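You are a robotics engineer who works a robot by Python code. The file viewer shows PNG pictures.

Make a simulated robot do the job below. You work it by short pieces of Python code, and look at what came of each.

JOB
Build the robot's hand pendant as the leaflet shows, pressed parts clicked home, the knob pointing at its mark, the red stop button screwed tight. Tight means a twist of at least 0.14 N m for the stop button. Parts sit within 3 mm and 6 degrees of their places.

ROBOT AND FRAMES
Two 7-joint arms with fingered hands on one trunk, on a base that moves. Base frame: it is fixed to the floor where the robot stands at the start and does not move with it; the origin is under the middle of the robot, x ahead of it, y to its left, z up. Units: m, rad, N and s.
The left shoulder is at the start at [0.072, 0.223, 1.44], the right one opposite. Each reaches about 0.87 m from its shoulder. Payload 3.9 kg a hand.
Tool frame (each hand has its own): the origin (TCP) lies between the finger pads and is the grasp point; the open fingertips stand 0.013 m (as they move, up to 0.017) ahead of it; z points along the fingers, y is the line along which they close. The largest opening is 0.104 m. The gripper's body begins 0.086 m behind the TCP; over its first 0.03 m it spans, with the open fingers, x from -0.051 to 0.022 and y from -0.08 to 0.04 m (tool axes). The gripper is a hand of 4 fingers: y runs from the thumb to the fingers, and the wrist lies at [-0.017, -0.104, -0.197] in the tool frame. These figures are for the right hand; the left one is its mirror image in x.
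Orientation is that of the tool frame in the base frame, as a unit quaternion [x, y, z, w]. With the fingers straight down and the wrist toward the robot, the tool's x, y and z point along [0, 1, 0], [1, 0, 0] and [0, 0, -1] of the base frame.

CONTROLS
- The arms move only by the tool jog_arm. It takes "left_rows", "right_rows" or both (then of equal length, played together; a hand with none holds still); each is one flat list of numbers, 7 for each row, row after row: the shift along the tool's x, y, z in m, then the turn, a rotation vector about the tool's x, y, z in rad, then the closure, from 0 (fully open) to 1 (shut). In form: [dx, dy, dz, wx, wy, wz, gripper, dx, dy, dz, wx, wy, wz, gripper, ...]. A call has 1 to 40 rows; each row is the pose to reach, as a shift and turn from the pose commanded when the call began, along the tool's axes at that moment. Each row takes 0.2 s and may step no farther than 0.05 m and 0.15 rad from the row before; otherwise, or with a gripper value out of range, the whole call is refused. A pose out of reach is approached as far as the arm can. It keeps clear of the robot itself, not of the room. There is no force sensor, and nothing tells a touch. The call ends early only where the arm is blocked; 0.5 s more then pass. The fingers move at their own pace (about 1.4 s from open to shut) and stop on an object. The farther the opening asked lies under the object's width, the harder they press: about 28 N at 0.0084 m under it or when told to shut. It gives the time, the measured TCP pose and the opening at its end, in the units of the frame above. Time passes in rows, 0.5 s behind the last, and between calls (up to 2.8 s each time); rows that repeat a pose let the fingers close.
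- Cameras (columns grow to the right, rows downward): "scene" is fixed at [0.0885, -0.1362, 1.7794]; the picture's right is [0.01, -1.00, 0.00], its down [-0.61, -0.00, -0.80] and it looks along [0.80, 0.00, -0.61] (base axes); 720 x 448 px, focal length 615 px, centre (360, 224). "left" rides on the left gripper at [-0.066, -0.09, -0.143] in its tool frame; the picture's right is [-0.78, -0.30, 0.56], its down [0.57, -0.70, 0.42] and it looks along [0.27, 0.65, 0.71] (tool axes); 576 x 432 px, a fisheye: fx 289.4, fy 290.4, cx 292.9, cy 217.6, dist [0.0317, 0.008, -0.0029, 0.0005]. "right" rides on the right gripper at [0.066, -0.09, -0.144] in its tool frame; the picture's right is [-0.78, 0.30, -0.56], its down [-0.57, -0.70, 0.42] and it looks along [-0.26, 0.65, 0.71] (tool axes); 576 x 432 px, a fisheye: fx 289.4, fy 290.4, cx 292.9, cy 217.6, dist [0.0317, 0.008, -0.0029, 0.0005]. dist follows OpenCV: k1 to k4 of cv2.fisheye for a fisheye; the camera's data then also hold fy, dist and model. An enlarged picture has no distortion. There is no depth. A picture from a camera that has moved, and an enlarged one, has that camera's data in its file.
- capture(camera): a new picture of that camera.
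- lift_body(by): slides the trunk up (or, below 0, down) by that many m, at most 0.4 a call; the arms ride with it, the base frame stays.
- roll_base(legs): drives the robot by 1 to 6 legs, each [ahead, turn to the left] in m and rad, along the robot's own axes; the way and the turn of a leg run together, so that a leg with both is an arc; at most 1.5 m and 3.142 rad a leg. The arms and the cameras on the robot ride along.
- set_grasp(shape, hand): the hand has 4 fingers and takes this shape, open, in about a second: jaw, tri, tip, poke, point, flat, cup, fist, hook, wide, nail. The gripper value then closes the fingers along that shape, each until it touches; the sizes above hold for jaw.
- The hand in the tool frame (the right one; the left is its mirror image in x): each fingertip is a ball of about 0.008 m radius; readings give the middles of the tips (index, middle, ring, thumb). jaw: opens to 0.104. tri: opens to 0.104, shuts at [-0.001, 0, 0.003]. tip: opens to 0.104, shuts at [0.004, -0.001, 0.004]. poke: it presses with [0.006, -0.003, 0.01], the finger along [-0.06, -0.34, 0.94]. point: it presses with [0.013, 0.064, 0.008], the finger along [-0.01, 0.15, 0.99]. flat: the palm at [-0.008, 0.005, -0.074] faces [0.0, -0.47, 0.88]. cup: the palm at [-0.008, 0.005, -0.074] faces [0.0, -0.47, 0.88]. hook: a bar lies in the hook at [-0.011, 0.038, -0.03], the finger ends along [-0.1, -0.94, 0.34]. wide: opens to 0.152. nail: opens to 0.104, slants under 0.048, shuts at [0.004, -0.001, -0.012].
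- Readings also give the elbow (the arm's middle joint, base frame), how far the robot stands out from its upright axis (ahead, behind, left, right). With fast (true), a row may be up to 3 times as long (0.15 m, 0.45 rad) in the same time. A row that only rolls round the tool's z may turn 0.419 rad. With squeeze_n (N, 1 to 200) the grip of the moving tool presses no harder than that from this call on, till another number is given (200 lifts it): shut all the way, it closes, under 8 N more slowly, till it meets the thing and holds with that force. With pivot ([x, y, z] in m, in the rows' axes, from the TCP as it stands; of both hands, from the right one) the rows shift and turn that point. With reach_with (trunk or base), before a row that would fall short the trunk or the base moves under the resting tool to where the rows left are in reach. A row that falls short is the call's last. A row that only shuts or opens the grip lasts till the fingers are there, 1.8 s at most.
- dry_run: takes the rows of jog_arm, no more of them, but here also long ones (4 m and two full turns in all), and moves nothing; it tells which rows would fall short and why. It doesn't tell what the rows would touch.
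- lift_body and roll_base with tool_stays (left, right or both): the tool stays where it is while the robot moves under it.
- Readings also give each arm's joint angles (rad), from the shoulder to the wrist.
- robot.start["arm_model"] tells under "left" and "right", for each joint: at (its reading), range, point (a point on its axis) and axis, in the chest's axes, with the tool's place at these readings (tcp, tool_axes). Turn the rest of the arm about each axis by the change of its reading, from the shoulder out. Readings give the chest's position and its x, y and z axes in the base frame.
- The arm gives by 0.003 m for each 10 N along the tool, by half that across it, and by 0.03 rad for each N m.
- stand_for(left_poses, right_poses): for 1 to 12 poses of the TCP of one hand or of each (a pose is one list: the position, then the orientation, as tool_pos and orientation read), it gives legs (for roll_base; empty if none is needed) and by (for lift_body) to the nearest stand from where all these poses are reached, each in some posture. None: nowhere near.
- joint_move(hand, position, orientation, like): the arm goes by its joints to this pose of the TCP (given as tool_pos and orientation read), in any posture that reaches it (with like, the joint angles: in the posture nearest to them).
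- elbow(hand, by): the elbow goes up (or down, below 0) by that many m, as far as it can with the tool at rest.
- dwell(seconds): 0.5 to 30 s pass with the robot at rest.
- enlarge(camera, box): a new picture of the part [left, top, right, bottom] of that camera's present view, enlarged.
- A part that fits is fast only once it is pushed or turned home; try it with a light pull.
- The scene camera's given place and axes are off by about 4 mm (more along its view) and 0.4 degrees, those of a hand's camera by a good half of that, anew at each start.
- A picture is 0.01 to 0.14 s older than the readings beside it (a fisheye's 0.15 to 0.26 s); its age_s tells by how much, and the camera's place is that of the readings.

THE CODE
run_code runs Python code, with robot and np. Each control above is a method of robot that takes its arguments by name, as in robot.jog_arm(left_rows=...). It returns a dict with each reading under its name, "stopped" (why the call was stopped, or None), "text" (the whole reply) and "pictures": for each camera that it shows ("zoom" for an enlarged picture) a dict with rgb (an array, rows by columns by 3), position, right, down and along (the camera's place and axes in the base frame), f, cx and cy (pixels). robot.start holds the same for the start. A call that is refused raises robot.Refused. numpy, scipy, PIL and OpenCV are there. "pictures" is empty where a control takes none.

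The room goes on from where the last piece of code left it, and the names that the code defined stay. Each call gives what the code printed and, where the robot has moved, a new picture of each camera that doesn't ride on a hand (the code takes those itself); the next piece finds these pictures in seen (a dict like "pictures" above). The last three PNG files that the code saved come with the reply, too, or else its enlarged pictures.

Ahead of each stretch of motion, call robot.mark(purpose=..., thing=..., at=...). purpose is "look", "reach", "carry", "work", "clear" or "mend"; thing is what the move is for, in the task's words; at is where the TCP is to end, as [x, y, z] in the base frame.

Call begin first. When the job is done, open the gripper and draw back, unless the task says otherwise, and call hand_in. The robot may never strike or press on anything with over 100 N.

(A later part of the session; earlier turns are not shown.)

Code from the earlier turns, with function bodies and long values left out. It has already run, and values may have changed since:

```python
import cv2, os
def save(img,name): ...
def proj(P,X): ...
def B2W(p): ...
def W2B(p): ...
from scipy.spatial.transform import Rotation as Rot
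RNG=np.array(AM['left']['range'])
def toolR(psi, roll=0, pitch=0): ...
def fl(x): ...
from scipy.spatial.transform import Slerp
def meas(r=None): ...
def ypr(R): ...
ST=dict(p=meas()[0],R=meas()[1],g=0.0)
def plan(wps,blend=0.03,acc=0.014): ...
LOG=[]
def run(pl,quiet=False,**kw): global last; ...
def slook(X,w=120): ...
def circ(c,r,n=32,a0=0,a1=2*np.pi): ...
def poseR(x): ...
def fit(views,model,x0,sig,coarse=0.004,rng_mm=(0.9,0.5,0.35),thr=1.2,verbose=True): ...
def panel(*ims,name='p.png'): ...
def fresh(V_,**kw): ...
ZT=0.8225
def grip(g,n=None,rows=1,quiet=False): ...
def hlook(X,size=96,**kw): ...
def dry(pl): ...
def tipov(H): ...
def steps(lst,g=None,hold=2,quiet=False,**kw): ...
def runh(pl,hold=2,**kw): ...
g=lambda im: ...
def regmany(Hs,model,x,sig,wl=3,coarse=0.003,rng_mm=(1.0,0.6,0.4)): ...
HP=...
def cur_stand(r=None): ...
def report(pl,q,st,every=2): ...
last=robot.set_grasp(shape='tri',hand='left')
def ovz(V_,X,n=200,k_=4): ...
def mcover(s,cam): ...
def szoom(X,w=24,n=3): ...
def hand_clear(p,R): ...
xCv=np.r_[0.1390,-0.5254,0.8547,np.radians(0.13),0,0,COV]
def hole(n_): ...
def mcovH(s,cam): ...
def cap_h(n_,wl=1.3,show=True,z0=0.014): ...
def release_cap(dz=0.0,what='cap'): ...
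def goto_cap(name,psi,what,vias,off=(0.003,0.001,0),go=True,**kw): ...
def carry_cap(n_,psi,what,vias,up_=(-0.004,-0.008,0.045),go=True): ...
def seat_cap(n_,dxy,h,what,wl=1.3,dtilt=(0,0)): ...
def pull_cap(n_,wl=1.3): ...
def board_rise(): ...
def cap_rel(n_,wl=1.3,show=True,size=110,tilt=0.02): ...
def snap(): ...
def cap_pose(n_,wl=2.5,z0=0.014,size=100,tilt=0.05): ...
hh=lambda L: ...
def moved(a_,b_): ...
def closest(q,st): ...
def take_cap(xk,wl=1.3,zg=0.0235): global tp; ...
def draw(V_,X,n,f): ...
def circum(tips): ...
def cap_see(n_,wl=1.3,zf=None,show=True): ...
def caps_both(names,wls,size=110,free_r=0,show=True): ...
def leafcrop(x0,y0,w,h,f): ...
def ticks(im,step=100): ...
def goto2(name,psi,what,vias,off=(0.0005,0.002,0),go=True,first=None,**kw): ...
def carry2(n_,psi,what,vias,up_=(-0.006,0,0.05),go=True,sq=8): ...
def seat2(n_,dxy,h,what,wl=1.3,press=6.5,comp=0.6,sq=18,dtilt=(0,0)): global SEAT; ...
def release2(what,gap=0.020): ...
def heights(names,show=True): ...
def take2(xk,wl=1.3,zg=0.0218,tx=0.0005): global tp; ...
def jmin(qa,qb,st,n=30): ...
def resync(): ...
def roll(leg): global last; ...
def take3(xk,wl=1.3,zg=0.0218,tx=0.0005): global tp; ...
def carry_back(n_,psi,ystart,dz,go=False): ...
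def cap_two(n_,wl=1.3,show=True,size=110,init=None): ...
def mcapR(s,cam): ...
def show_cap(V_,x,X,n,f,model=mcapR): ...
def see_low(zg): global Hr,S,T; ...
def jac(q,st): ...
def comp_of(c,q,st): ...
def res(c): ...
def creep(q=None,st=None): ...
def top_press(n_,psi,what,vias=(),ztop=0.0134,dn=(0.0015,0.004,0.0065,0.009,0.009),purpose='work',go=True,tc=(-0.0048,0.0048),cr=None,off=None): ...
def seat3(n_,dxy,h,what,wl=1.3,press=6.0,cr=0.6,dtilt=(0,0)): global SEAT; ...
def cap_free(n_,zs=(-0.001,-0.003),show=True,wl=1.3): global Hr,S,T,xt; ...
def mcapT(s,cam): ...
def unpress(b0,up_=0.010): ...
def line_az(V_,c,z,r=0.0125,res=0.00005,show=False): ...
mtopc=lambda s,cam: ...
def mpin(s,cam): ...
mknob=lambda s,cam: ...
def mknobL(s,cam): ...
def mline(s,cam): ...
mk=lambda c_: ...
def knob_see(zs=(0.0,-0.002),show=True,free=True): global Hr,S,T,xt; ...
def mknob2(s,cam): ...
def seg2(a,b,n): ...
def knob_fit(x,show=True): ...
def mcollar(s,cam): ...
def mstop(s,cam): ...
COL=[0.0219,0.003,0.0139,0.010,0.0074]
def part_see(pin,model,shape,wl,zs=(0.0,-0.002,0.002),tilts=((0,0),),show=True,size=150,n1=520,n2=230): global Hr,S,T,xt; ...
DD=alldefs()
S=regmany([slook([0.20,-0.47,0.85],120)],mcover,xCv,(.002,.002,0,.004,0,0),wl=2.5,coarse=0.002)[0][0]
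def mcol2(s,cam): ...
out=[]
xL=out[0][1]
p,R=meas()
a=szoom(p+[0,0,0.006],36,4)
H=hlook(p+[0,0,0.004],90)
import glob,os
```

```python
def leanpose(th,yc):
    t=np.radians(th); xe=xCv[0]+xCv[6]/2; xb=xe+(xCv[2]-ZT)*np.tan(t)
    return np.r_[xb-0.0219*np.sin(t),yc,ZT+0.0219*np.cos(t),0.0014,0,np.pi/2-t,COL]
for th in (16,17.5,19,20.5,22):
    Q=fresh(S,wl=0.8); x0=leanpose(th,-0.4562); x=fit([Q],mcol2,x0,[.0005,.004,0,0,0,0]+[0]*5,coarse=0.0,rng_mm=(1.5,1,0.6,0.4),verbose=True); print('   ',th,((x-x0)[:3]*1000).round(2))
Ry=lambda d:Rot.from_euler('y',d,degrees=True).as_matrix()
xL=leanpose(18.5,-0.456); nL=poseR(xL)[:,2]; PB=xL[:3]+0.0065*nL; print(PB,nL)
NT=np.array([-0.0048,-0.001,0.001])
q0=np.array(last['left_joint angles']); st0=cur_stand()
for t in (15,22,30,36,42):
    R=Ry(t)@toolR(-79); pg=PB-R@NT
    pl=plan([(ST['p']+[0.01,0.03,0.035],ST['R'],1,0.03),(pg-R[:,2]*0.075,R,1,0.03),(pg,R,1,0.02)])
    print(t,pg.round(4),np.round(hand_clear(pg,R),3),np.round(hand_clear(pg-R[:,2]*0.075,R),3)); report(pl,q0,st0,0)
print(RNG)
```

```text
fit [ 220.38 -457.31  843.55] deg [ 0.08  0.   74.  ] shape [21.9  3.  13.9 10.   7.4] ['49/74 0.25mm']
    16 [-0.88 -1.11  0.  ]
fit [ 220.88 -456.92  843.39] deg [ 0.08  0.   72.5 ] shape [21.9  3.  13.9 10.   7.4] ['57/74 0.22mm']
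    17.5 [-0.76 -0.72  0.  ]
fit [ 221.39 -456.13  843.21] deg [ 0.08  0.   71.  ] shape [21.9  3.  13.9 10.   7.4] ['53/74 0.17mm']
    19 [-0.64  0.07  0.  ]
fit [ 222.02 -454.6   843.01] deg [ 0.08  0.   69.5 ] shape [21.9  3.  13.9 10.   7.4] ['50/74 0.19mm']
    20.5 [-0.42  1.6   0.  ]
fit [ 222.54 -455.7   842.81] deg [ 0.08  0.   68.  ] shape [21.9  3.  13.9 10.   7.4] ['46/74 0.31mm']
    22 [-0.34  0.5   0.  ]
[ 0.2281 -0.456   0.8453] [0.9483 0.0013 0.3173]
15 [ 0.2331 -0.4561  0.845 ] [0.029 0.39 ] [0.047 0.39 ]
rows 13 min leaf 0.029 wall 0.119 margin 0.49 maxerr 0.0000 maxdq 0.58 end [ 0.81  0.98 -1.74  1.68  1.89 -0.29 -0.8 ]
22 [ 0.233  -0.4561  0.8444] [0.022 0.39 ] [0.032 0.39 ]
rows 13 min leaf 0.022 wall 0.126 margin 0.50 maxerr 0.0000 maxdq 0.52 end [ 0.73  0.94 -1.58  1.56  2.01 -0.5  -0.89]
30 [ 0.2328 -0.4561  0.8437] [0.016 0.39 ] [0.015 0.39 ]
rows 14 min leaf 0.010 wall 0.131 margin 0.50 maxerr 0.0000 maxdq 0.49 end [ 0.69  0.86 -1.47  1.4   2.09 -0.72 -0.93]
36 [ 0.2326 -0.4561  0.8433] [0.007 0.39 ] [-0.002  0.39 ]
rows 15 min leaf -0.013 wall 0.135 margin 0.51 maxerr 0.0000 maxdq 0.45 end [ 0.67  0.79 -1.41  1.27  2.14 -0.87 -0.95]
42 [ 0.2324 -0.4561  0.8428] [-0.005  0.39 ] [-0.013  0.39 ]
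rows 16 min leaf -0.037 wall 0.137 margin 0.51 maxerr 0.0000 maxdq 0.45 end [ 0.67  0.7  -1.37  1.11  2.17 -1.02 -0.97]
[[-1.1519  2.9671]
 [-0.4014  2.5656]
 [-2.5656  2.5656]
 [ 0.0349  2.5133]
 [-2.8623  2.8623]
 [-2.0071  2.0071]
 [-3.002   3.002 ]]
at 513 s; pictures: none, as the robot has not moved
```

```python
import linecache
for st_,r_ in LOG:
    if r_['left_shape']=='nail':
        print(round(r_['time_s']),'g %.2f gap %.1f'%(st_['g'],r_['left_finger_gap']*1000),'meas',(W2B(r_['left_tool_pos'])*1000).round(1),'cmd',(st_['p']*1000).round(1))
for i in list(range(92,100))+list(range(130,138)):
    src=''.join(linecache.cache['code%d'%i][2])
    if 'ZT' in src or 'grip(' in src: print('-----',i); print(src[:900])
```

```text
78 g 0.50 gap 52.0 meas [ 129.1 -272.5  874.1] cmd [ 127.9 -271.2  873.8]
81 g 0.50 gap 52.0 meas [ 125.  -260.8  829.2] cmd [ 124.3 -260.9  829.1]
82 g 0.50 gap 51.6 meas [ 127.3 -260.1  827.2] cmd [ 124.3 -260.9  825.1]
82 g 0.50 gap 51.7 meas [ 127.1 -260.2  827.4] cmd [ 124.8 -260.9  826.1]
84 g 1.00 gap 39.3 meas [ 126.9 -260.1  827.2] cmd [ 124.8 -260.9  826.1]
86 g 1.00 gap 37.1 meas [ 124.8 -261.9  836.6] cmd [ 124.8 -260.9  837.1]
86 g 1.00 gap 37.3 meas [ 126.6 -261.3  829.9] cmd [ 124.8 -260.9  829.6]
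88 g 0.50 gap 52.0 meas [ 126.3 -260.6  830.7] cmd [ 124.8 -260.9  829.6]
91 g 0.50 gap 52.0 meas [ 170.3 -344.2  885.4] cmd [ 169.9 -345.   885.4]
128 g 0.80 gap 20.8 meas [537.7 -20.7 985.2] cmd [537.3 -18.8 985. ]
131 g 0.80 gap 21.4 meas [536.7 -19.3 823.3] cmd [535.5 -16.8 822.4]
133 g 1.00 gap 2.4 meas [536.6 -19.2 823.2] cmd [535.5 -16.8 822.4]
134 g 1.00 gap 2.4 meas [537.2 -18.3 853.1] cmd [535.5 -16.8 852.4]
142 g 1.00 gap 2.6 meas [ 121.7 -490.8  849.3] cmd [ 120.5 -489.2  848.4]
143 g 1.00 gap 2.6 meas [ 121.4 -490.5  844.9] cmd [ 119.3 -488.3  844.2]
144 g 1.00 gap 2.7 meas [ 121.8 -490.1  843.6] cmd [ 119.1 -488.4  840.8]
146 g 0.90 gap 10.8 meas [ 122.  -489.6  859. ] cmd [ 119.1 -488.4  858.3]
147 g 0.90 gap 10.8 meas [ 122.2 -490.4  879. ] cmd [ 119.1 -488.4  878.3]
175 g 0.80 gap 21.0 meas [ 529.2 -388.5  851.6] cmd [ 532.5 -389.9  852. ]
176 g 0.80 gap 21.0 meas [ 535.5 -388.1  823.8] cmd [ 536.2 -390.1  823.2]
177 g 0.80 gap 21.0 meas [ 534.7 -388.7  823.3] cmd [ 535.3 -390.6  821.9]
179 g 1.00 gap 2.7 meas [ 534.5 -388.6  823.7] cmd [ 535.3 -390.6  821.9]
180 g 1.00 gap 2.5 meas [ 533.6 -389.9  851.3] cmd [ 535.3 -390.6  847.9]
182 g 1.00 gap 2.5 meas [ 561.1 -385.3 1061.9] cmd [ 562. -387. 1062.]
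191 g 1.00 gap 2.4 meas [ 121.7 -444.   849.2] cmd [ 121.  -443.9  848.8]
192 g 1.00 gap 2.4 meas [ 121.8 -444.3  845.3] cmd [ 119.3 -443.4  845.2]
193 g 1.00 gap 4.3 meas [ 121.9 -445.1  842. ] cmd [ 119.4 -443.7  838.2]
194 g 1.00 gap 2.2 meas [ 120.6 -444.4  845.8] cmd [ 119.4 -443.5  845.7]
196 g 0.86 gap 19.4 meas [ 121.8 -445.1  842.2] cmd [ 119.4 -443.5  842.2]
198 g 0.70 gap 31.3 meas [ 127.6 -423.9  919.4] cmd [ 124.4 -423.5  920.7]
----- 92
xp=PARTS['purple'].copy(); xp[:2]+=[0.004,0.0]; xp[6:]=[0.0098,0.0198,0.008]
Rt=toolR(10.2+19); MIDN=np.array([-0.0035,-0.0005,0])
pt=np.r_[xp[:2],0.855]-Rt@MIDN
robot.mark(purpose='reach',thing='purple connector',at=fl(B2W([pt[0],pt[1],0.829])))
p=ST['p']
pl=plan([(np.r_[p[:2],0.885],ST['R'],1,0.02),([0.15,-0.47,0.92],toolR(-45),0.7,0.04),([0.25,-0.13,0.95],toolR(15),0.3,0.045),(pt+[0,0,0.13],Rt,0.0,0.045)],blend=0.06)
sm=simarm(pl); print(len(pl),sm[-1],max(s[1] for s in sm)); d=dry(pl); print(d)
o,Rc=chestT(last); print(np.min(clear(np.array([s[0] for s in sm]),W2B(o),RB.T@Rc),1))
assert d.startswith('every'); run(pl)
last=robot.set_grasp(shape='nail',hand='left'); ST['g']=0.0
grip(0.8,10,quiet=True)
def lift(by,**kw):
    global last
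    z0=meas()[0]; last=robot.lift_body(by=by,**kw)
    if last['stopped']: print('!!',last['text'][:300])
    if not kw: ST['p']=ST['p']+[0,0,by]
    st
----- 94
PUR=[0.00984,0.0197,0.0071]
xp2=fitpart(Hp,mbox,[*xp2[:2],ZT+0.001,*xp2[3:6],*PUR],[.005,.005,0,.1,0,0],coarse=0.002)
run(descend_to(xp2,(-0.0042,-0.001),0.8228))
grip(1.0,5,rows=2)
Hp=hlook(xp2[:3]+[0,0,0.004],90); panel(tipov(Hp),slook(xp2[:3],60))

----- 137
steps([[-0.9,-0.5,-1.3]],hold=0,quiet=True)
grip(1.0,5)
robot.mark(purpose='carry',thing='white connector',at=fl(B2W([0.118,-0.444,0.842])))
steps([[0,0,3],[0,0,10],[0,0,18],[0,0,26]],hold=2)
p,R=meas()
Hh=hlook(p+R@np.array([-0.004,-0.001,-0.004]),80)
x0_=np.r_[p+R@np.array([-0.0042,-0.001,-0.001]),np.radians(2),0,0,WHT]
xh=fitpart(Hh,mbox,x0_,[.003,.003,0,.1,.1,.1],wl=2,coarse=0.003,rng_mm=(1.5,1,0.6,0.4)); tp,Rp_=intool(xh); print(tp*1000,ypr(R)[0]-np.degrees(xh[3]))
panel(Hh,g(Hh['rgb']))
at 513 s; pictures: none, as the robot has not moved
```

```python
NT=np.array([-0.0046,-0.001,0.0015])
sL=np.cross(nL,[0,1,0]); sL*=np.sign(sL[2])
PB=xL[:3]+0.007*nL-0.0015*sL
RP=Ry(22)@toolR(-79); pg=PB-RP@NT; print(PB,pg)
pre=pg-RP[:,2]*0.055
pl=plan([(ST['p']+[0.008,0.025,0.018],ST['R'],1,0.02),(pre,RP,1,0.02)])
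Q=report(pl,q0,st0,1); print(dry(pl))
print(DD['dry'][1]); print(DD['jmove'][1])
```

```text
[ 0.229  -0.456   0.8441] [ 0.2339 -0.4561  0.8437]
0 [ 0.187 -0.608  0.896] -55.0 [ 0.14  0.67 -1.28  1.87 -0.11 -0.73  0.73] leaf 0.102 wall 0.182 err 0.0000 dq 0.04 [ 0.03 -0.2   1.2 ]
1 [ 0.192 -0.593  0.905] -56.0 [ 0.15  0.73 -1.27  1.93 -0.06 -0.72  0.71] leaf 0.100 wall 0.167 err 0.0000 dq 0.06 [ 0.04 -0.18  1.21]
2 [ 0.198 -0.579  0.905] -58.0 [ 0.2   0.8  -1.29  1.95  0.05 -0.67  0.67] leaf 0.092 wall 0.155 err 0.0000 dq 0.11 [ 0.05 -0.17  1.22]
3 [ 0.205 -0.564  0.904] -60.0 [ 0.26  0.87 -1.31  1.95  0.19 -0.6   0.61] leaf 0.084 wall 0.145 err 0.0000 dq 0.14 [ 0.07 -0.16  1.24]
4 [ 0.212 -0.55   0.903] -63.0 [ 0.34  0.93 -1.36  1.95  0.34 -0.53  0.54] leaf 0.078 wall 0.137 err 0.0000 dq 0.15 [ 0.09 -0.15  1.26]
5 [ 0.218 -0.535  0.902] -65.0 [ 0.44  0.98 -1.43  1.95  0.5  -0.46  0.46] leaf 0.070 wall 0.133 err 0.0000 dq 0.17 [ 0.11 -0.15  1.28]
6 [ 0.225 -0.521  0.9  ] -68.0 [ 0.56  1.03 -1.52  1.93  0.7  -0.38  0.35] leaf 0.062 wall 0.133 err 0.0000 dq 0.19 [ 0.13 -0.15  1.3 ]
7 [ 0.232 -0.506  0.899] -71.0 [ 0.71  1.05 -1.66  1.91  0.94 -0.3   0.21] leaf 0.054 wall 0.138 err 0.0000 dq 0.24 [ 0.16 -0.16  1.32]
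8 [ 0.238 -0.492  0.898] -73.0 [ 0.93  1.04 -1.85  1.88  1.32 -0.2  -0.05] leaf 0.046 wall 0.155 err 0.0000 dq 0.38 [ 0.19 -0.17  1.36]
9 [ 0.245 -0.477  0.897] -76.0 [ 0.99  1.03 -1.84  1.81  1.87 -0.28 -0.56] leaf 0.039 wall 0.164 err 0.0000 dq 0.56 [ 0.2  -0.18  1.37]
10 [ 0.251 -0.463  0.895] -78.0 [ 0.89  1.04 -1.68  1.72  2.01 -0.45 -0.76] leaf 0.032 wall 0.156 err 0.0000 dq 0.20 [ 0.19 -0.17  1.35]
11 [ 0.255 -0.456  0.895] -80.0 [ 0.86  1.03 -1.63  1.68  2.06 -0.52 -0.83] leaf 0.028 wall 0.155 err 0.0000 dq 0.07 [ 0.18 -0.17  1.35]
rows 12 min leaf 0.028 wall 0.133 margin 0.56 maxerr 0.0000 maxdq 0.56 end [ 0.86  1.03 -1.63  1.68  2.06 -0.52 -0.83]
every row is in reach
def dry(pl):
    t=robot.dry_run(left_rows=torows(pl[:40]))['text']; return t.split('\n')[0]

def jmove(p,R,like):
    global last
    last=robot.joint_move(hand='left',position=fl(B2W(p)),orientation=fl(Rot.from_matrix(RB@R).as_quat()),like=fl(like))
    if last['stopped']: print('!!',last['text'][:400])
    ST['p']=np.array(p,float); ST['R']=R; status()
at 513 s; pictures: scene
```

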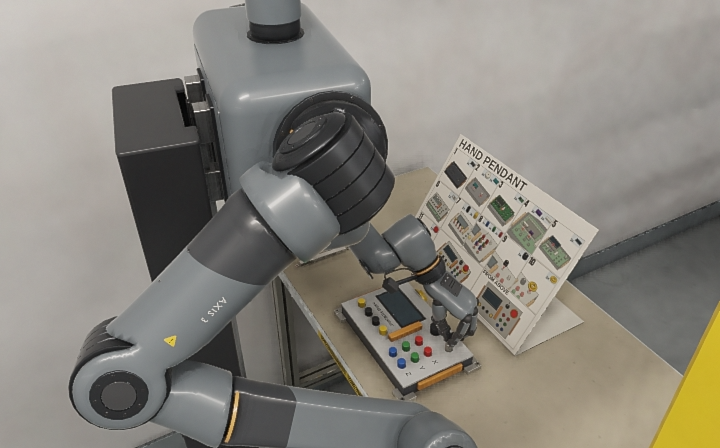

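```python
for t in (15,22):
  for ph in (-20,-10,0,10,20):
    R=Rot.from_rotvec(nL*np.radians(ph)).as_matrix()@Ry(t)@toolR(-79); pg_=PB-R@NT; pre_=pg_-R[:,2]*0.055
    pl=plan([(ST['p']+[0.008,0.025,0.018],ST['R'],1,0.02),(pre_,R,1,0.02),(pg_,R,1,0.02),(pg_+[0.02,0,0.006],toolR(-70),1,0.008),(np.array([0.19,-0.6,0.89]),toolR(-58),1,0.02)])
    print(t,ph,ypr(R).round(0),end=' '); Q=report(pl,q0,st0,0); i=np.argmin([np.linalg.norm(a[0]-pg_) for a in pl]); print('      at grasp',Q[i].round(2),'min|q6|',np.abs(Q[:,5]).min().round(2))
```

```text
15 -20 [-85. -17. -16.] rows 47 min leaf 0.025 wall 0.119 margin 0.33 maxerr 0.0000 maxdq 0.17 end [ 0.07  0.65 -1.19  1.87 -0.02 -0.7   0.53]
      at grasp [ 0.89  0.88 -2.18  1.39  0.55  0.62  0.51] min|q6| 0.0
15 -10 [-82. -16.  -7.] rows 40 min leaf 0.025 wall 0.119 margin 0.16 maxerr 0.0000 maxdq 0.26 end [-0.01  0.6  -1.11  1.87  0.   -0.72  0.41]
      at grasp [ 1.04  0.87 -2.31  1.57  0.87  0.4   0.33] min|q6| 0.02
15 0 [-79. -15.   3.] rows 35 min leaf 0.024 wall 0.126 margin 0.03 maxerr 0.1004 maxdq 0.48 end [ 1.58  0.14 -2.44  1.88  2.83  0.82 -0.76]
      at grasp [ 1.17  0.83 -2.35  1.7   1.4   0.21 -0.03] min|q6| 0.08
15 10 [-76. -13.  12.] rows 35 min leaf 0.023 wall 0.119 margin 0.55 maxerr 0.0000 maxdq 0.20 end [-0.    0.6  -1.12  1.87 -0.   -0.71  0.42]
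      at grasp [ 0.67  1.   -1.65  1.76  1.08 -0.36 -0.06] min|q6| 0.28
15 20 [-72. -10.  21.] rows 39 min leaf 0.019 wall 0.119 margin 0.55 maxerr 0.0000 maxdq 0.14 end [-0.01  0.6  -1.11  1.87  0.   -0.71  0.42]
      at grasp [ 0.56  0.94 -1.5   1.76  0.9  -0.62  0.09] min|q6| 0.3
22 -20 [-86. -24. -15.] rows 51 min leaf 0.001 wall 0.119 margin 0.11 maxerr 0.0000 maxdq 0.21 end [ 0.01  0.62 -1.14  1.87 -0.01 -0.71  0.45]
      at grasp [ 1.01  0.75 -2.4   1.29  0.68  0.78  0.59] min|q6| 0.03
22 -10 [-83. -23.  -5.] rows 45 min leaf 0.018 wall 0.119 margin 0.03 maxerr 0.0030 maxdq 0.33 end [ 0.01  0.61 -1.13  1.87 -0.   -0.71  0.44]
      at grasp [ 1.12  0.75 -2.46  1.45  0.82  0.57  0.56] min|q6| 0.01
22 0 [-80. -22.   4.] rows 41 min leaf 0.021 wall 0.133 margin 0.03 maxerr 0.1005 maxdq 0.56 end [ 1.58  0.15 -2.44  1.88  2.83  0.82 -0.76]
      at grasp [ 0.79  0.96 -1.68  1.61  2.   -0.39 -0.86] min|q6| 0.01
22 10 [-76. -20.  13.] rows 40 min leaf 0.018 wall 0.119 margin 0.56 maxerr 0.0000 maxdq 0.24 end [-0.01  0.59 -1.11  1.87  0.   -0.72  0.4 ]
      at grasp [ 0.74  0.96 -1.65  1.69  1.46 -0.43 -0.3 ] min|q6| 0.28
22 20 [-72. -17.  23.] rows 43 min leaf 0.014 wall 0.119 margin 0.56 maxerr 0.0000 maxdq 0.16 end [-0.02  0.59 -1.1   1.87  0.01 -0.72  0.39]
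      at grasp [ 0.62  0.92 -1.5   1.7   1.15 -0.64 -0.02] min|q6| 0.31
at 513 s; pictures: none, as the robot has not moved
```

```python
RP=Rot.from_rotvec(nL*np.radians(12)).as_matrix()@Ry(21)@toolR(-79); pg=PB-RP@NT; pre=pg-RP[:,2]*0.055
pl=plan([(ST['p']+[0.008,0.025,0.018],ST['R'],1,0.02),(pre,RP,1,0.022)])
report(pl,q0,st0,0); d=dry(pl); print(d,np.round(hand_clear(pre,RP),3)); assert d.startswith('every')
robot.mark(purpose='mend',thing='yellow collar (fell, leans against the case)',at=fl(B2W(pg)))
run(pl)
last=robot.set_grasp(shape='nail',hand='left'); ST['g']=0.0
p1=pg-RP[:,2]*0.022
pl=plan([(p1,RP,0.67,0.008)]); print(len(pl))
runh(pl,squeeze_n=5)
H=hlook(xL[:3]+[0.005,0,0.01],150); S=slook(xL[:3]+[0.005,0,0.01],70); panel(g(H['rgb']),g(S['rgb']))
```

```text
rows 11 min leaf 0.025 wall 0.140 margin 0.55 maxerr 0.0000 maxdq 0.22 end [ 0.8   1.01 -1.58  1.79  1.45 -0.59 -0.2 ]
every row is in reach [0.025 0.438]
t 516.1 stop None | meas [ 252.2 -464.7  894. ] [-75.7 -18.1  15. ] | cmd [ 254.  -464.5  894.3] [-75.5 -18.2  15. ] | gap 0.0002 | elbow [ 0.175 -0.171  1.329] chest z 1.4372 
  q [0.777, 1.009, -1.564, 1.789, 1.433, -0.599, -0.199] tips [[-7.3, 4.2, 4.1], [11.5, 3.2, 1.5], [29.4, -4.4, -63.5], [0.5, -4.9, 2.0]]
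5
t 519.0 stop None | meas [ 242.6 -460.9  863.2] [-75.5 -18.1  15.1] | cmd [ 241.9 -459.2  864. ] [-75.5 -18.2  15. ] | gap 0.0396 | elbow [ 0.167 -0.174  1.311] chest z 1.4372 
  q [0.728, 0.965, -1.578, 1.721, 1.412, -0.559, -0.23] tips [[-9.9, 25.9, -11.9], [10.4, -2.7, -44.8], [30.2, -7.3, -54.2], [-1.5, -28.3, -12.9]]
at 519 s; pictures: scene, p.png
```

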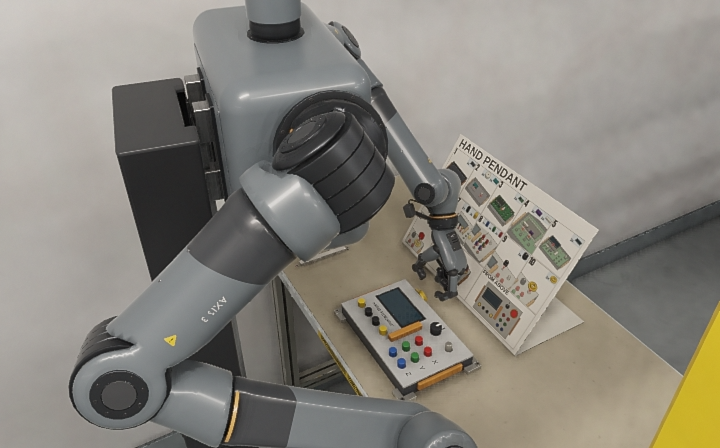

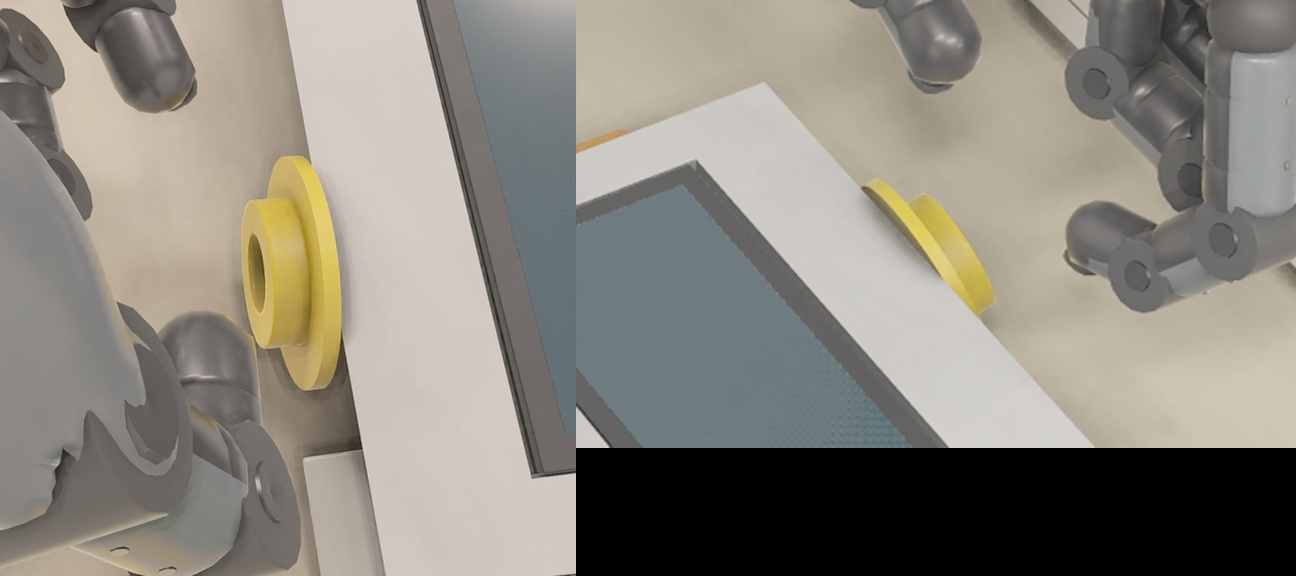

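```python
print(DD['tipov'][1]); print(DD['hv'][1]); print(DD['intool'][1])
r=robot.capture(camera='left'); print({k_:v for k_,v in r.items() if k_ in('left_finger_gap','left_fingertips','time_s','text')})
p,R=meas(); TI=p+np.array(last['left_fingertips'])@R.T
Hi=hlook(TI[0],60); Ht=hlook(TI[3],70); Si=slook(TI[0],24); St=slook(TI[3],24)
def ballov(V_,c,r=0.008):
    im=np.ascontiguousarray(g(V_['rgb'])); u=proj(V_,c); rr=V_['f']*r/np.linalg.norm(c-V_['position'])
    cv2.circle(im,tuple(np.round(u).astype(int)),int(rr),(0,255,0),1,cv2.LINE_AA); cv2.circle(im,tuple(np.round(u).astype(int)),2,(0,255,0),-1); return im
panel(ballov(Hi,TI[0]),ballov(Ht,TI[3]),name='a.png'); panel(ballov(Si,TI[0]),ballov(St,TI[3]),name='b.png')
```

```text
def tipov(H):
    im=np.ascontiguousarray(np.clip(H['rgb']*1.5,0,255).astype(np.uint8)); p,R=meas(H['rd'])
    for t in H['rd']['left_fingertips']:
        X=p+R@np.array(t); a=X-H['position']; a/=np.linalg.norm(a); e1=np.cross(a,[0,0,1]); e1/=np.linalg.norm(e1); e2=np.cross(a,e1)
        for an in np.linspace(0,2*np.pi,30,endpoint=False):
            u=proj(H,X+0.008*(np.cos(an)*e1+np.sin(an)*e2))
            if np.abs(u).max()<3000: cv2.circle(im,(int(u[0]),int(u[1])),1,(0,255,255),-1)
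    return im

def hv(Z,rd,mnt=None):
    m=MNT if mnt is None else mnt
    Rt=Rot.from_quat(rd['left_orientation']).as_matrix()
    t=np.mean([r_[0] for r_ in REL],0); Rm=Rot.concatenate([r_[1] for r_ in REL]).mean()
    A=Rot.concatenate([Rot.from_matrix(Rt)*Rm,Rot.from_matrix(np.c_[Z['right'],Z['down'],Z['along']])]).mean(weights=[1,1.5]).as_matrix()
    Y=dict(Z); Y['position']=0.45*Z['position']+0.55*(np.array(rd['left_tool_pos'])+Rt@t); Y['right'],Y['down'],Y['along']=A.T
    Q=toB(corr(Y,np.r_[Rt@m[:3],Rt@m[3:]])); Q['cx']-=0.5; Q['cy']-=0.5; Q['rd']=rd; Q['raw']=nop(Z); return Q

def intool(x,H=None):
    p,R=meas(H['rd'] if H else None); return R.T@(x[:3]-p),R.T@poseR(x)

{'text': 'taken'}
at 519 s; pictures: a.png, b.png
```

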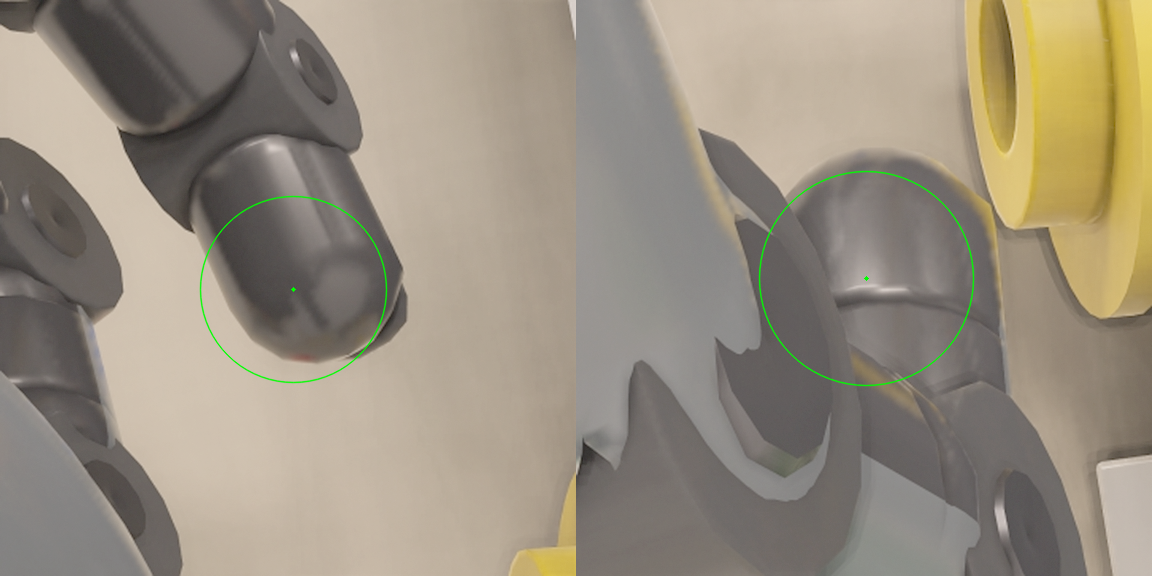

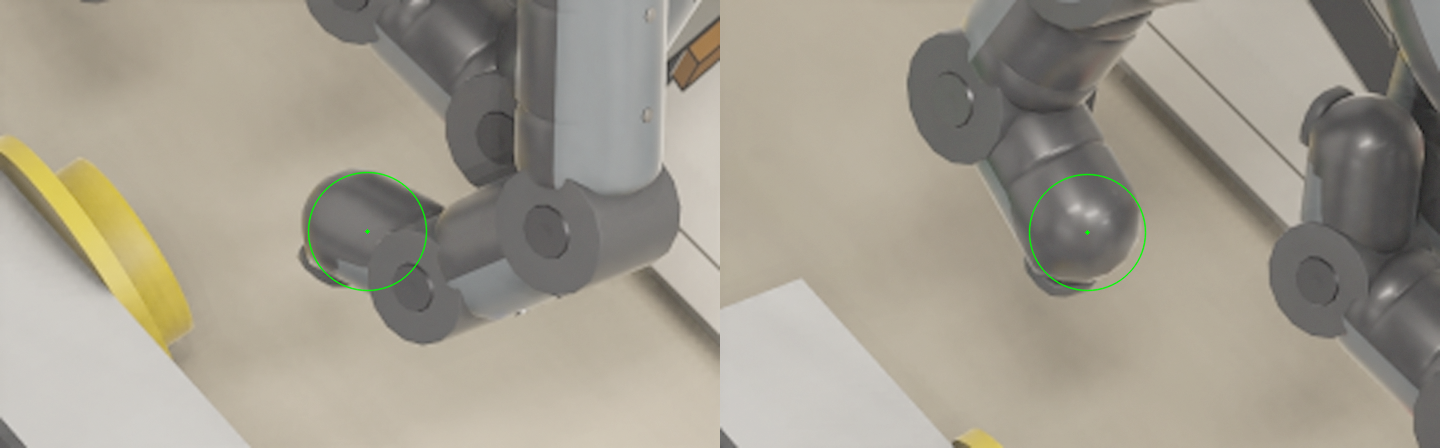

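```python
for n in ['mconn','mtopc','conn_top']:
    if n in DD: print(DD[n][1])
for V_,c,uc,un,sg in [(Si,TI[0],(363,228),(305,258),-1),(St,TI[3],(362,222),(335,290),1)]:
    u0=proj(V_,c); J=np.array([(proj(V_,c+0.001*d)-u0) for d in (sg*R[:,1],R[:,2],R[:,0])]).T
    print(J.round(1),np.linalg.solve(J[:,:2],np.array(un)-uc).round(1))
Hs=[H,hlook([0.19,-0.50,0.8547],150),hlook(hole('s4')+[0.03,0.0,0],150)]
Hr,T=regmany(Hs,mcover,xCv,(.003,.003,.002,.004,.003,.003),wl=2.5,coarse=0.003,rng_mm=(1.0,0.6,0.4,0.3))
Sr=regmany([slook([0.20,-0.47,0.85],110)],mcover,xCv,(.002,.002,0,.004,0,0),wl=2.5,coarse=0.002)[0][0]
def mcol3(s,cam):
    r1,h1,r2,h2,r3=s[:5]; az=np.arctan2(cam[1],cam[0])
    E=[circ([0,0,h1],r1,24,az-1.7,az+1.7),circ([0,0,0.0],r1,24,az-1.5,az+1.5),circ([0,0,h2],r2,20,az-1.5,az+1.5),circ([0,0,h1],r2,14,az-1.3,az+1.3)]
    if cam[2]>0.03*np.linalg.norm(cam[:2])+0.01: E+=[circ([0,0,h2],r2,14,az+1.7,az+4.6),circ([0,0,h2],r3,20)]
    return E
Q=[fresh(Hr[0],wl=0.8),fresh(Sr,wl=0.8)]
x=fit(Q,mcol3,xL,[.002,.003,.002,.03,0,.05]+[0]*5,coarse=0.003,rng_mm=(1.5,1,0.6,0.4))
Q2=[fresh(H,wl=0.8)]; xr=fit(Q2,mcol3,x,[.003,.003,.001,.03,0,.05]+[0]*5,coarse=0.003,rng_mm=(1.5,1,0.6,0.4))
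print('T of raw',(T(xr)[:3]*1000).round(2),' shift map-robot',((T(xr)-xr)[:3]*1000).round(2))
panel(ovz(Q[0],x[:3],400,2),ovz(Q[1],x[:3],160,5))
```

```text
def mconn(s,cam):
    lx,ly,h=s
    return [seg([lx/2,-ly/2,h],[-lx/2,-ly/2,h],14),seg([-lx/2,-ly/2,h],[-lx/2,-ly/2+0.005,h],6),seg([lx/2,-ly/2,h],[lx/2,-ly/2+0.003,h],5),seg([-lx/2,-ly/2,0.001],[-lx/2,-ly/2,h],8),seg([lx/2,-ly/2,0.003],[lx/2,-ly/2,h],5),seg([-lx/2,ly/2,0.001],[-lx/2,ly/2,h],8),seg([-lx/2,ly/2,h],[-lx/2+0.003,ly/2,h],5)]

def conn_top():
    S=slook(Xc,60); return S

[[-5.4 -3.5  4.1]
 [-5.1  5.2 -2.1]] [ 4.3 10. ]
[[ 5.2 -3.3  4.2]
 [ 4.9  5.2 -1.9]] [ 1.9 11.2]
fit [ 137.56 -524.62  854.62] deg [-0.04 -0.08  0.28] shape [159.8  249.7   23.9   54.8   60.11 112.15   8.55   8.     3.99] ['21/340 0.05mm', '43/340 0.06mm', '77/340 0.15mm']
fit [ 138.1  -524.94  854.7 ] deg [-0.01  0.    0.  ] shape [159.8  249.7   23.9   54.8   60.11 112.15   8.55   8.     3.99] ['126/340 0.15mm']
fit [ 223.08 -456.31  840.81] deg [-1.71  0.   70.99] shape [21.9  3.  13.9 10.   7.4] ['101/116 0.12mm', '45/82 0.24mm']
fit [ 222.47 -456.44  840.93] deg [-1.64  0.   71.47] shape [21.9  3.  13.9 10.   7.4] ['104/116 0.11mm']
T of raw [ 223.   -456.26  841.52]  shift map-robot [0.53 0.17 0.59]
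at 519 s; pictures: p.png
```

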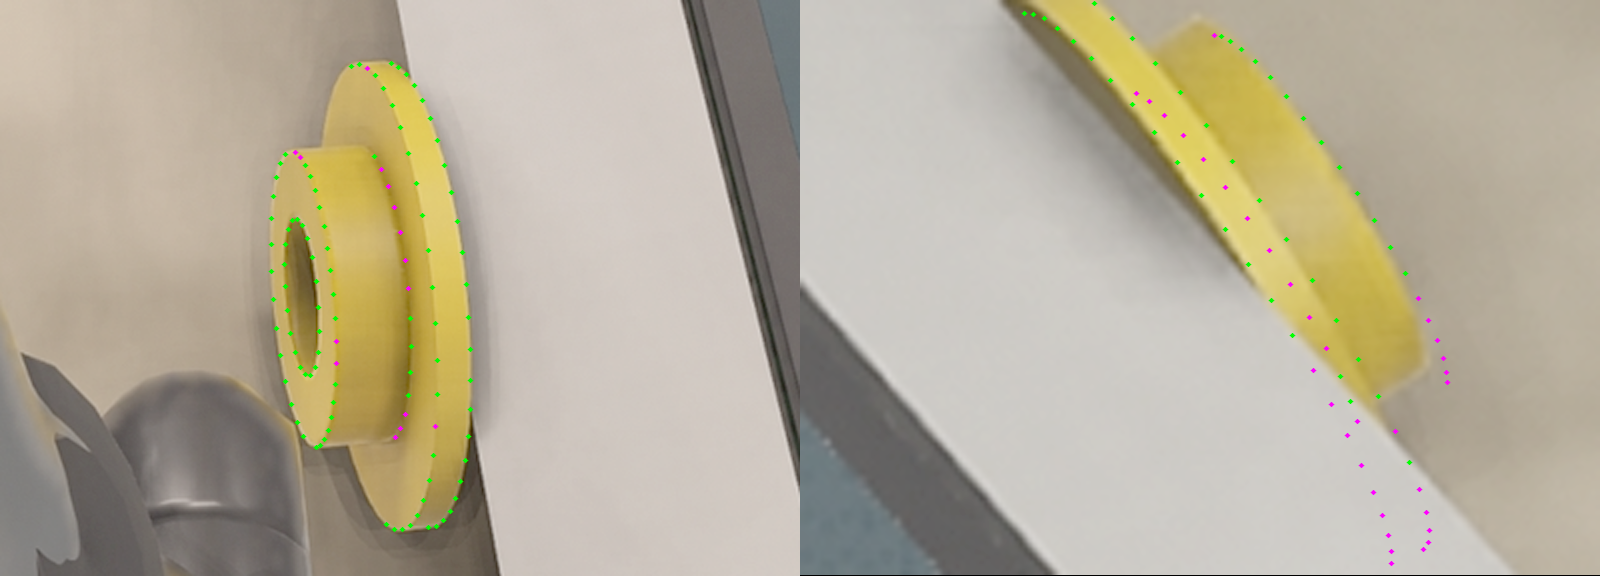

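```python
xLr=xr.copy(); xLr[:3]=[0.2223,-0.4564,0.8415]; xLr[3]=np.radians(-1.0); xLr[5]=np.radians(71.3)
Q2=[fresh(H,wl=0.8)]; xLr=fit(Q2,mcol3,xLr,[.003,.003,0,.03,0,.05]+[0]*5,coarse=0.001,rng_mm=(1,0.6,0.4))
nL=poseR(xLr)[:,2]; sL=np.array([0,0,1.])-nL*nL[2]; sL/=np.linalg.norm(sL)
NT=np.array([-0.0055,-0.0008,-0.0004])
PB=xLr[:3]+0.0064*nL-0.0005*sL
pm,Rm=meas(); want=PB-Rm@NT; t=ST['p']+(want-pm); print((want*1000).round(1),(t*1000).round(1))
mid=t-RP[:,2]*0.010
runh(plan([(mid,RP,0.68,0.008),(t,RP,0.68,0.005)]))
p,R=meas(); c=p+R@NT-xLr[:3]; print('nail mid n,s,y',(np.array([c@nL,c@sL,c[1]])*1000).round(2))
H=hlook(xLr[:3]+[0.008,0,0.008],130); S=slook(xL[:3]+[0.008,0,0.008],40); panel(g(H['rgb']),g(S['rgb']))
```

```text
fit [ 222.42 -456.35  841.5 ] deg [-1.63  0.   71.59] shape [21.9  3.  13.9 10.   7.4] ['104/116 0.11mm']
[ 233.6 -455.5  840.8] [ 233.  -453.8  841.6]
t 520.4 stop None | meas [ 232.2 -454.9  841.5] [-75.5 -18.1  15.1] | cmd [ 233.  -453.8  841.6] [-75.5 -18.2  15. ] | gap 0.0334 | elbow [ 0.165 -0.18   1.305] chest z 1.4372 
  q [0.691, 0.93, -1.587, 1.665, 1.408, -0.527, -0.262] tips [[-9.0, 23.9, -12.9], [11.2, -4.1, -46.5], [30.2, -7.3, -54.2], [-1.5, -25.8, -14.2]]
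nail mid n,s,y [5.25 0.6  0.42]
at 520 s; pictures: scene, p.png
```

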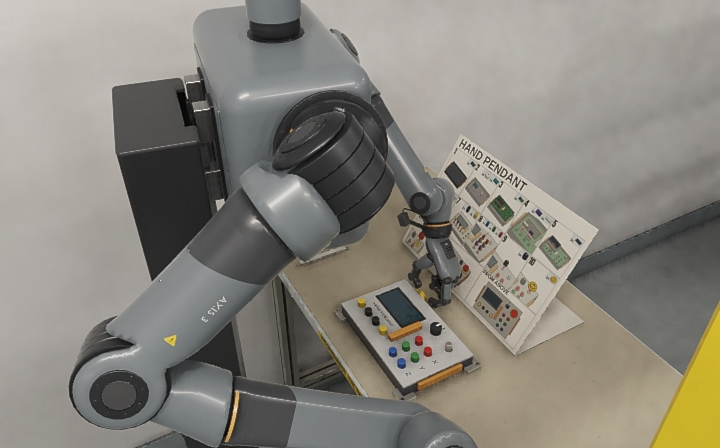

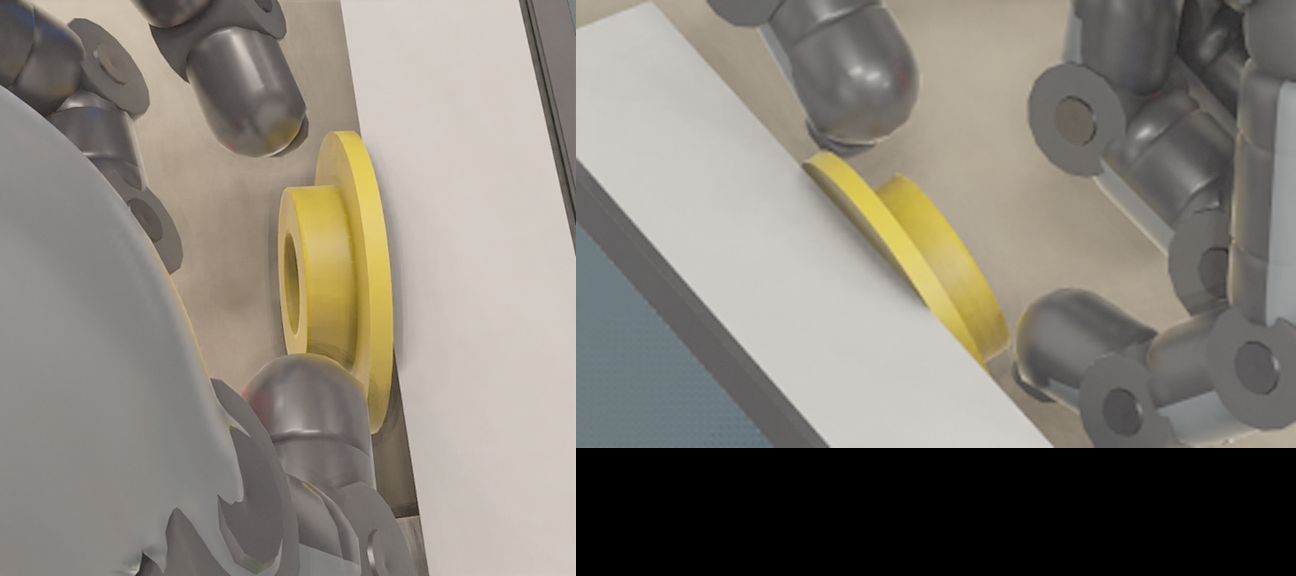

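```python
Q2=[fresh(H,wl=0.8)]; x2=fit(Q2,mcol3,xLr,[.003,.003,0,.03,0,.05]+[0]*5,coarse=0.001,rng_mm=(1,0.6,0.4))
p,R=meas(); TI=p+np.array(last['left_fingertips'])@R.T
n2=poseR(x2)[:,2]; s2=np.array([0,0,1.])-n2*n2[2]; s2/=np.linalg.norm(s2); y2=np.cross(s2,n2)
for i,sg in ((0,-1),(3,1)):
    for nm,P_ in (('ball',TI[i]),('nail',TI[i]+R[:,1]*sg*0.0045+R[:,2]*0.0115)):
        c=P_-x2[:3]; print(i,nm,(np.array([c@n2,c@s2,c@y2])*1000).round(1))
print('pinch axis',((TI[0]-TI[3])/np.linalg.norm(TI[0]-TI[3]))@np.c_[n2,s2,y2])
save(tipov(H),'a.png')
```

```text
fit [ 221.79 -455.85  841.5 ] deg [-1.74  0.   71.41] shape [21.9  3.  13.9 10.   7.4] ['90/116 0.06mm']
0 ball [ 15.5   3.6 -25.9]
0 nail [  7.4  -3.6 -20. ]
3 ball [13.4 16.8 22.5]
3 nail [ 6.8  6.7 20.1]
pinch axis [ 0.042  -0.2638 -0.9637]
at 520 s; pictures: a.png
```

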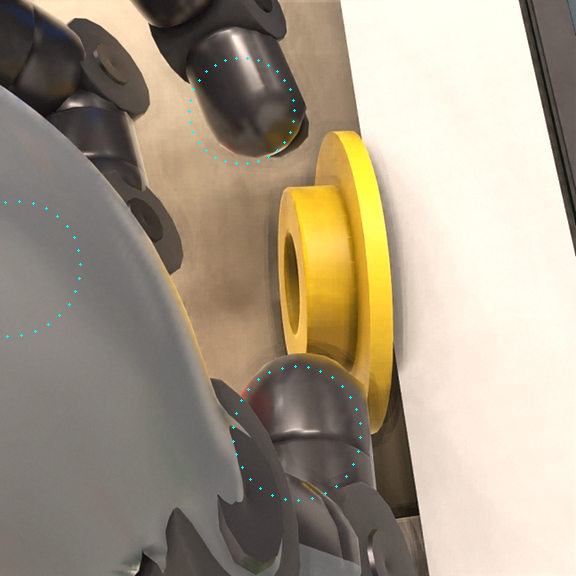

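```python
d=(-s2*2.0-n2*0.5)
steps([d],hold=0,quiet=True)
grip(1.0,5,rows=3)
H=hlook(xLr[:3]+[0.008,0,0.008],130); S=slook(xL[:3]+[0.008,0,0.008],40); panel(g(H['rgb']),g(S['rgb']))
Q2=[fresh(H,wl=0.8)]; x3=fit(Q2,mcol3,x2,[.003,.003,0,.05,0,.08]+[0]*5,coarse=0.002,rng_mm=(1.5,1,0.6,0.4))
def tips_in(x):
    p,R=meas(); TI=p+np.array(last['left_fingertips'])@R.T; Rc=poseR(x)
    for i,sg in ((0,-1),(3,1)):
        b=(TI[i]-x[:3])@Rc; nn=(TI[i]+R[:,1]*sg*0.0045+R[:,2]*0.0115-x[:3])@Rc
        print(i,'ball',(b*1000).round(1),'r %.1f'%(np.hypot(*b[:2])*1000),'nail',(nn*1000).round(1),'r %.1f'%(np.hypot(*nn[:2])*1000))
tips_in(x3)
```

```text
t 522.6 stop None | meas [ 234.  -454.1  840.3] [-75.5 -18.1  15. ] | cmd [ 233.1 -453.9  839.5] [-75.5 -18.2  15. ] | gap 0.0196 | elbow [ 0.167 -0.181  1.303] chest z 1.4364 
  q [0.707, 0.929, -1.607, 1.663, 1.417, -0.515, -0.258] tips [[-9.4, 14.1, -12.1], [10.9, -3.5, -54.0], [30.0, -6.7, -61.5], [-0.2, -20.0, -12.4]]
fit [ 222.42 -454.4   841.5 ] deg [-4.84  0.   76.67] shape [21.9  3.  13.9 10.   7.4] ['79/116 0.08mm']
0 ball [ -6.  -16.9  14.1] r 17.9 nail [  1.8 -11.3   6.4] r 11.4
3 ball [-12.8  17.8  12.9] r 21.9 nail [-2.  15.2  7.4] r 15.3
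at 523 s; pictures: scene, p.png
```

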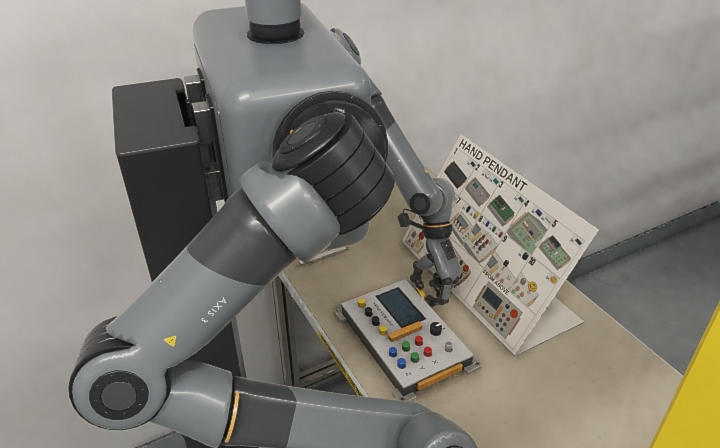

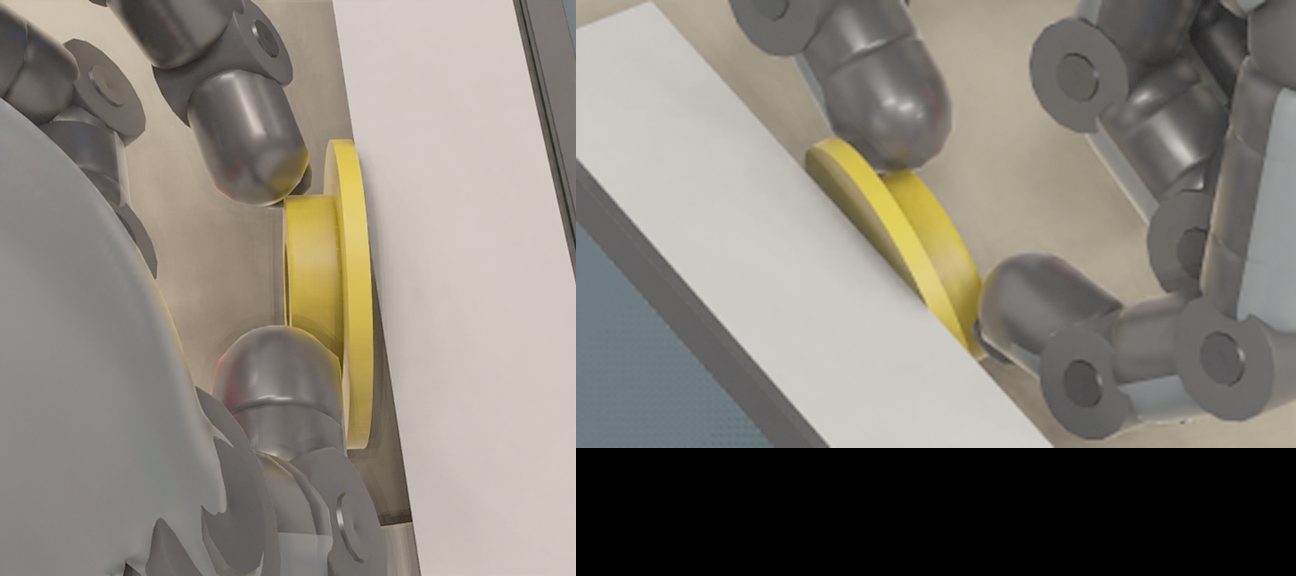

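```python
pm,Rm=meas(); off=ST['p']-pm
xg=x3.copy(); cT=Rm.T@(xg[:3]-pm); RcT=Rm.T@poseR(xg); nT=RcT[:,2]; print(cT*1000,nT)
PT=cT+0.007*nT; print('pinch in tool',PT*1000)
def low_edge(p,R):
    c=p+R@cT; n=R@nT; s=np.array([0,0,1.])-n*n[2]; s/=np.linalg.norm(s); return c-0.0219*s,c+0.0219*s,np.degrees(np.arcsin(n[2])),np.degrees(np.arctan2(n[1],n[0]))
print(low_edge(pm,Rm)); e0=low_edge(pm,Rm)[0]
R1=Ry(-12)@toolR(-76,0,3)
sl=Slerp([0,1],Rot.from_matrix([ST['R'],R1])); pl=[]
e1=np.array([0.2655,-0.458,e0[2]+0.002])
for u,dz in zip([0.03,0.12,0.26,0.42,0.58,0.74,0.88,0.97,1.0],[.6,1,1,1,1,1,1,1,1]):
    R=sl(u).as_matrix(); e=e0+(e1-e0)*u; e[2]=e0[2]+0.002*dz
    p=e-low_edge(np.zeros(3),R)[0]; pl.append((p+off*0.5,R,1.0)); le=low_edge(p,R); print((le[0]*1000).round(1),(le[1]*1000).round(1),round(le[2],1),round(le[3],1),np.round(hand_clear(p,R),3))
q0=np.array(last['left_joint angles']); Q=report(pl,q0,cur_stand(),1); print(dry(pl))
for ps in (-65,-70,-76,-80): print(ps,np.round(hand_clear(np.array([0.244,-0.458,0.8265])-toolR(ps)@NT,toolR(ps)),3))
```

```text
[-10.869   -2.8715   3.0458] [ 0.7782  0.2512 -0.5756]
pinch in tool [-5.4214 -1.1131 -0.9831]
(array([ 0.2274, -0.4548,  0.8202]), array([ 0.2174, -0.454 ,  0.8628]), np.float64(13.329503365081138), np.float64(-4.838325191162012))
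[ 228.6 -454.9  821.4] [ 217.9 -454.   863.9] 14.2 -4.9 [0.016 0.427]
[ 232.  -455.2  822.2] [ 219.2 -454.1  864. ] 17.1 -5.1 [0.017 0.425]
[ 237.3 -455.7  822.2] [ 221.2 -454.1  862.9] 21.7 -5.5 [0.018 0.422]
[ 243.4 -456.2  822.2] [ 223.7 -454.1  861.2] 27.0 -5.9 [0.02  0.418]
[ 249.5 -456.7  822.2] [ 226.3 -454.1  859.2] 32.3 -6.3 [0.022 0.414]
[ 255.6 -457.2  822.2] [ 229.1 -454.1  856.9] 37.5 -6.6 [0.024 0.41 ]
[ 260.9 -457.6  822.2] [ 231.8 -454.1  854.7] 42.1 -6.8 [0.026 0.406]
[ 264.4 -457.9  822.2] [ 233.6 -454.2  853.1] 45.1 -6.9 [0.027 0.404]
[ 265.5 -458.   822.2] [ 234.2 -454.2  852.6] 46.1 -7.0 [0.027 0.403]
0 [ 0.234 -0.454  0.841] -75.0 [ 0.7   0.94 -1.61  1.67  1.4  -0.5  -0.25] leaf 0.016 wall 0.162 err 0.0000 dq 0.02 [ 0.16 -0.18  1.3 ]
1 [ 0.237 -0.454  0.842] -75.0 [ 0.69  0.96 -1.62  1.7   1.29 -0.46 -0.19] leaf 0.017 wall 0.157 err 0.0000 dq 0.11 [ 0.16 -0.17  1.3 ]
2 [ 0.24  -0.455  0.843] -75.0 [ 0.65  0.98 -1.61  1.74  1.1  -0.4  -0.09] leaf 0.019 wall 0.148 err 0.0000 dq 0.19 [ 0.15 -0.17  1.3 ]
3 [ 0.245 -0.455  0.843] -75.0 [ 0.57  1.   -1.57  1.76  0.87 -0.36  0.01] leaf 0.020 wall 0.139 err 0.0000 dq 0.23 [ 0.13 -0.16  1.29]
4 [ 0.249 -0.455  0.843] -75.0 [ 0.46  1.01 -1.49  1.76  0.66 -0.34  0.07] leaf 0.022 wall 0.130 err 0.0000 dq 0.21 [ 0.11 -0.15  1.28]
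5 [ 0.253 -0.456  0.843] -75.0 [ 0.35  1.   -1.39  1.75  0.48 -0.32  0.11] leaf 0.024 wall 0.124 err 0.0000 dq 0.19 [ 0.09 -0.14  1.27]
6 [ 0.257 -0.456  0.843] -75.0 [ 0.25  0.98 -1.3   1.74  0.33 -0.29  0.12] leaf 0.026 wall 0.122 err 0.0000 dq 0.15 [ 0.07 -0.14  1.26]
7 [ 0.259 -0.456  0.842] -76.0 [ 0.18  0.96 -1.24  1.73  0.24 -0.27  0.12] leaf 0.027 wall 0.122 err 0.0000 dq 0.09 [ 0.05 -0.14  1.25]
8 [ 0.26  -0.456  0.842] -76.0 [ 0.16  0.95 -1.22  1.72  0.21 -0.26  0.11] leaf 0.027 wall 0.122 err 0.0000 dq 0.03 [ 0.05 -0.14  1.25]
rows 9 min leaf 0.016 wall 0.122 margin 0.75 maxerr 0.0000 maxdq 0.23 end [ 0.16  0.95 -1.22  1.72  0.21 -0.26  0.11]
every row is in reach
-65 [0.014 0.412]
-70 [0.015 0.404]
-76 [0.018 0.395]
-80 [0.02 0.39]
at 523 s; pictures: scene
```

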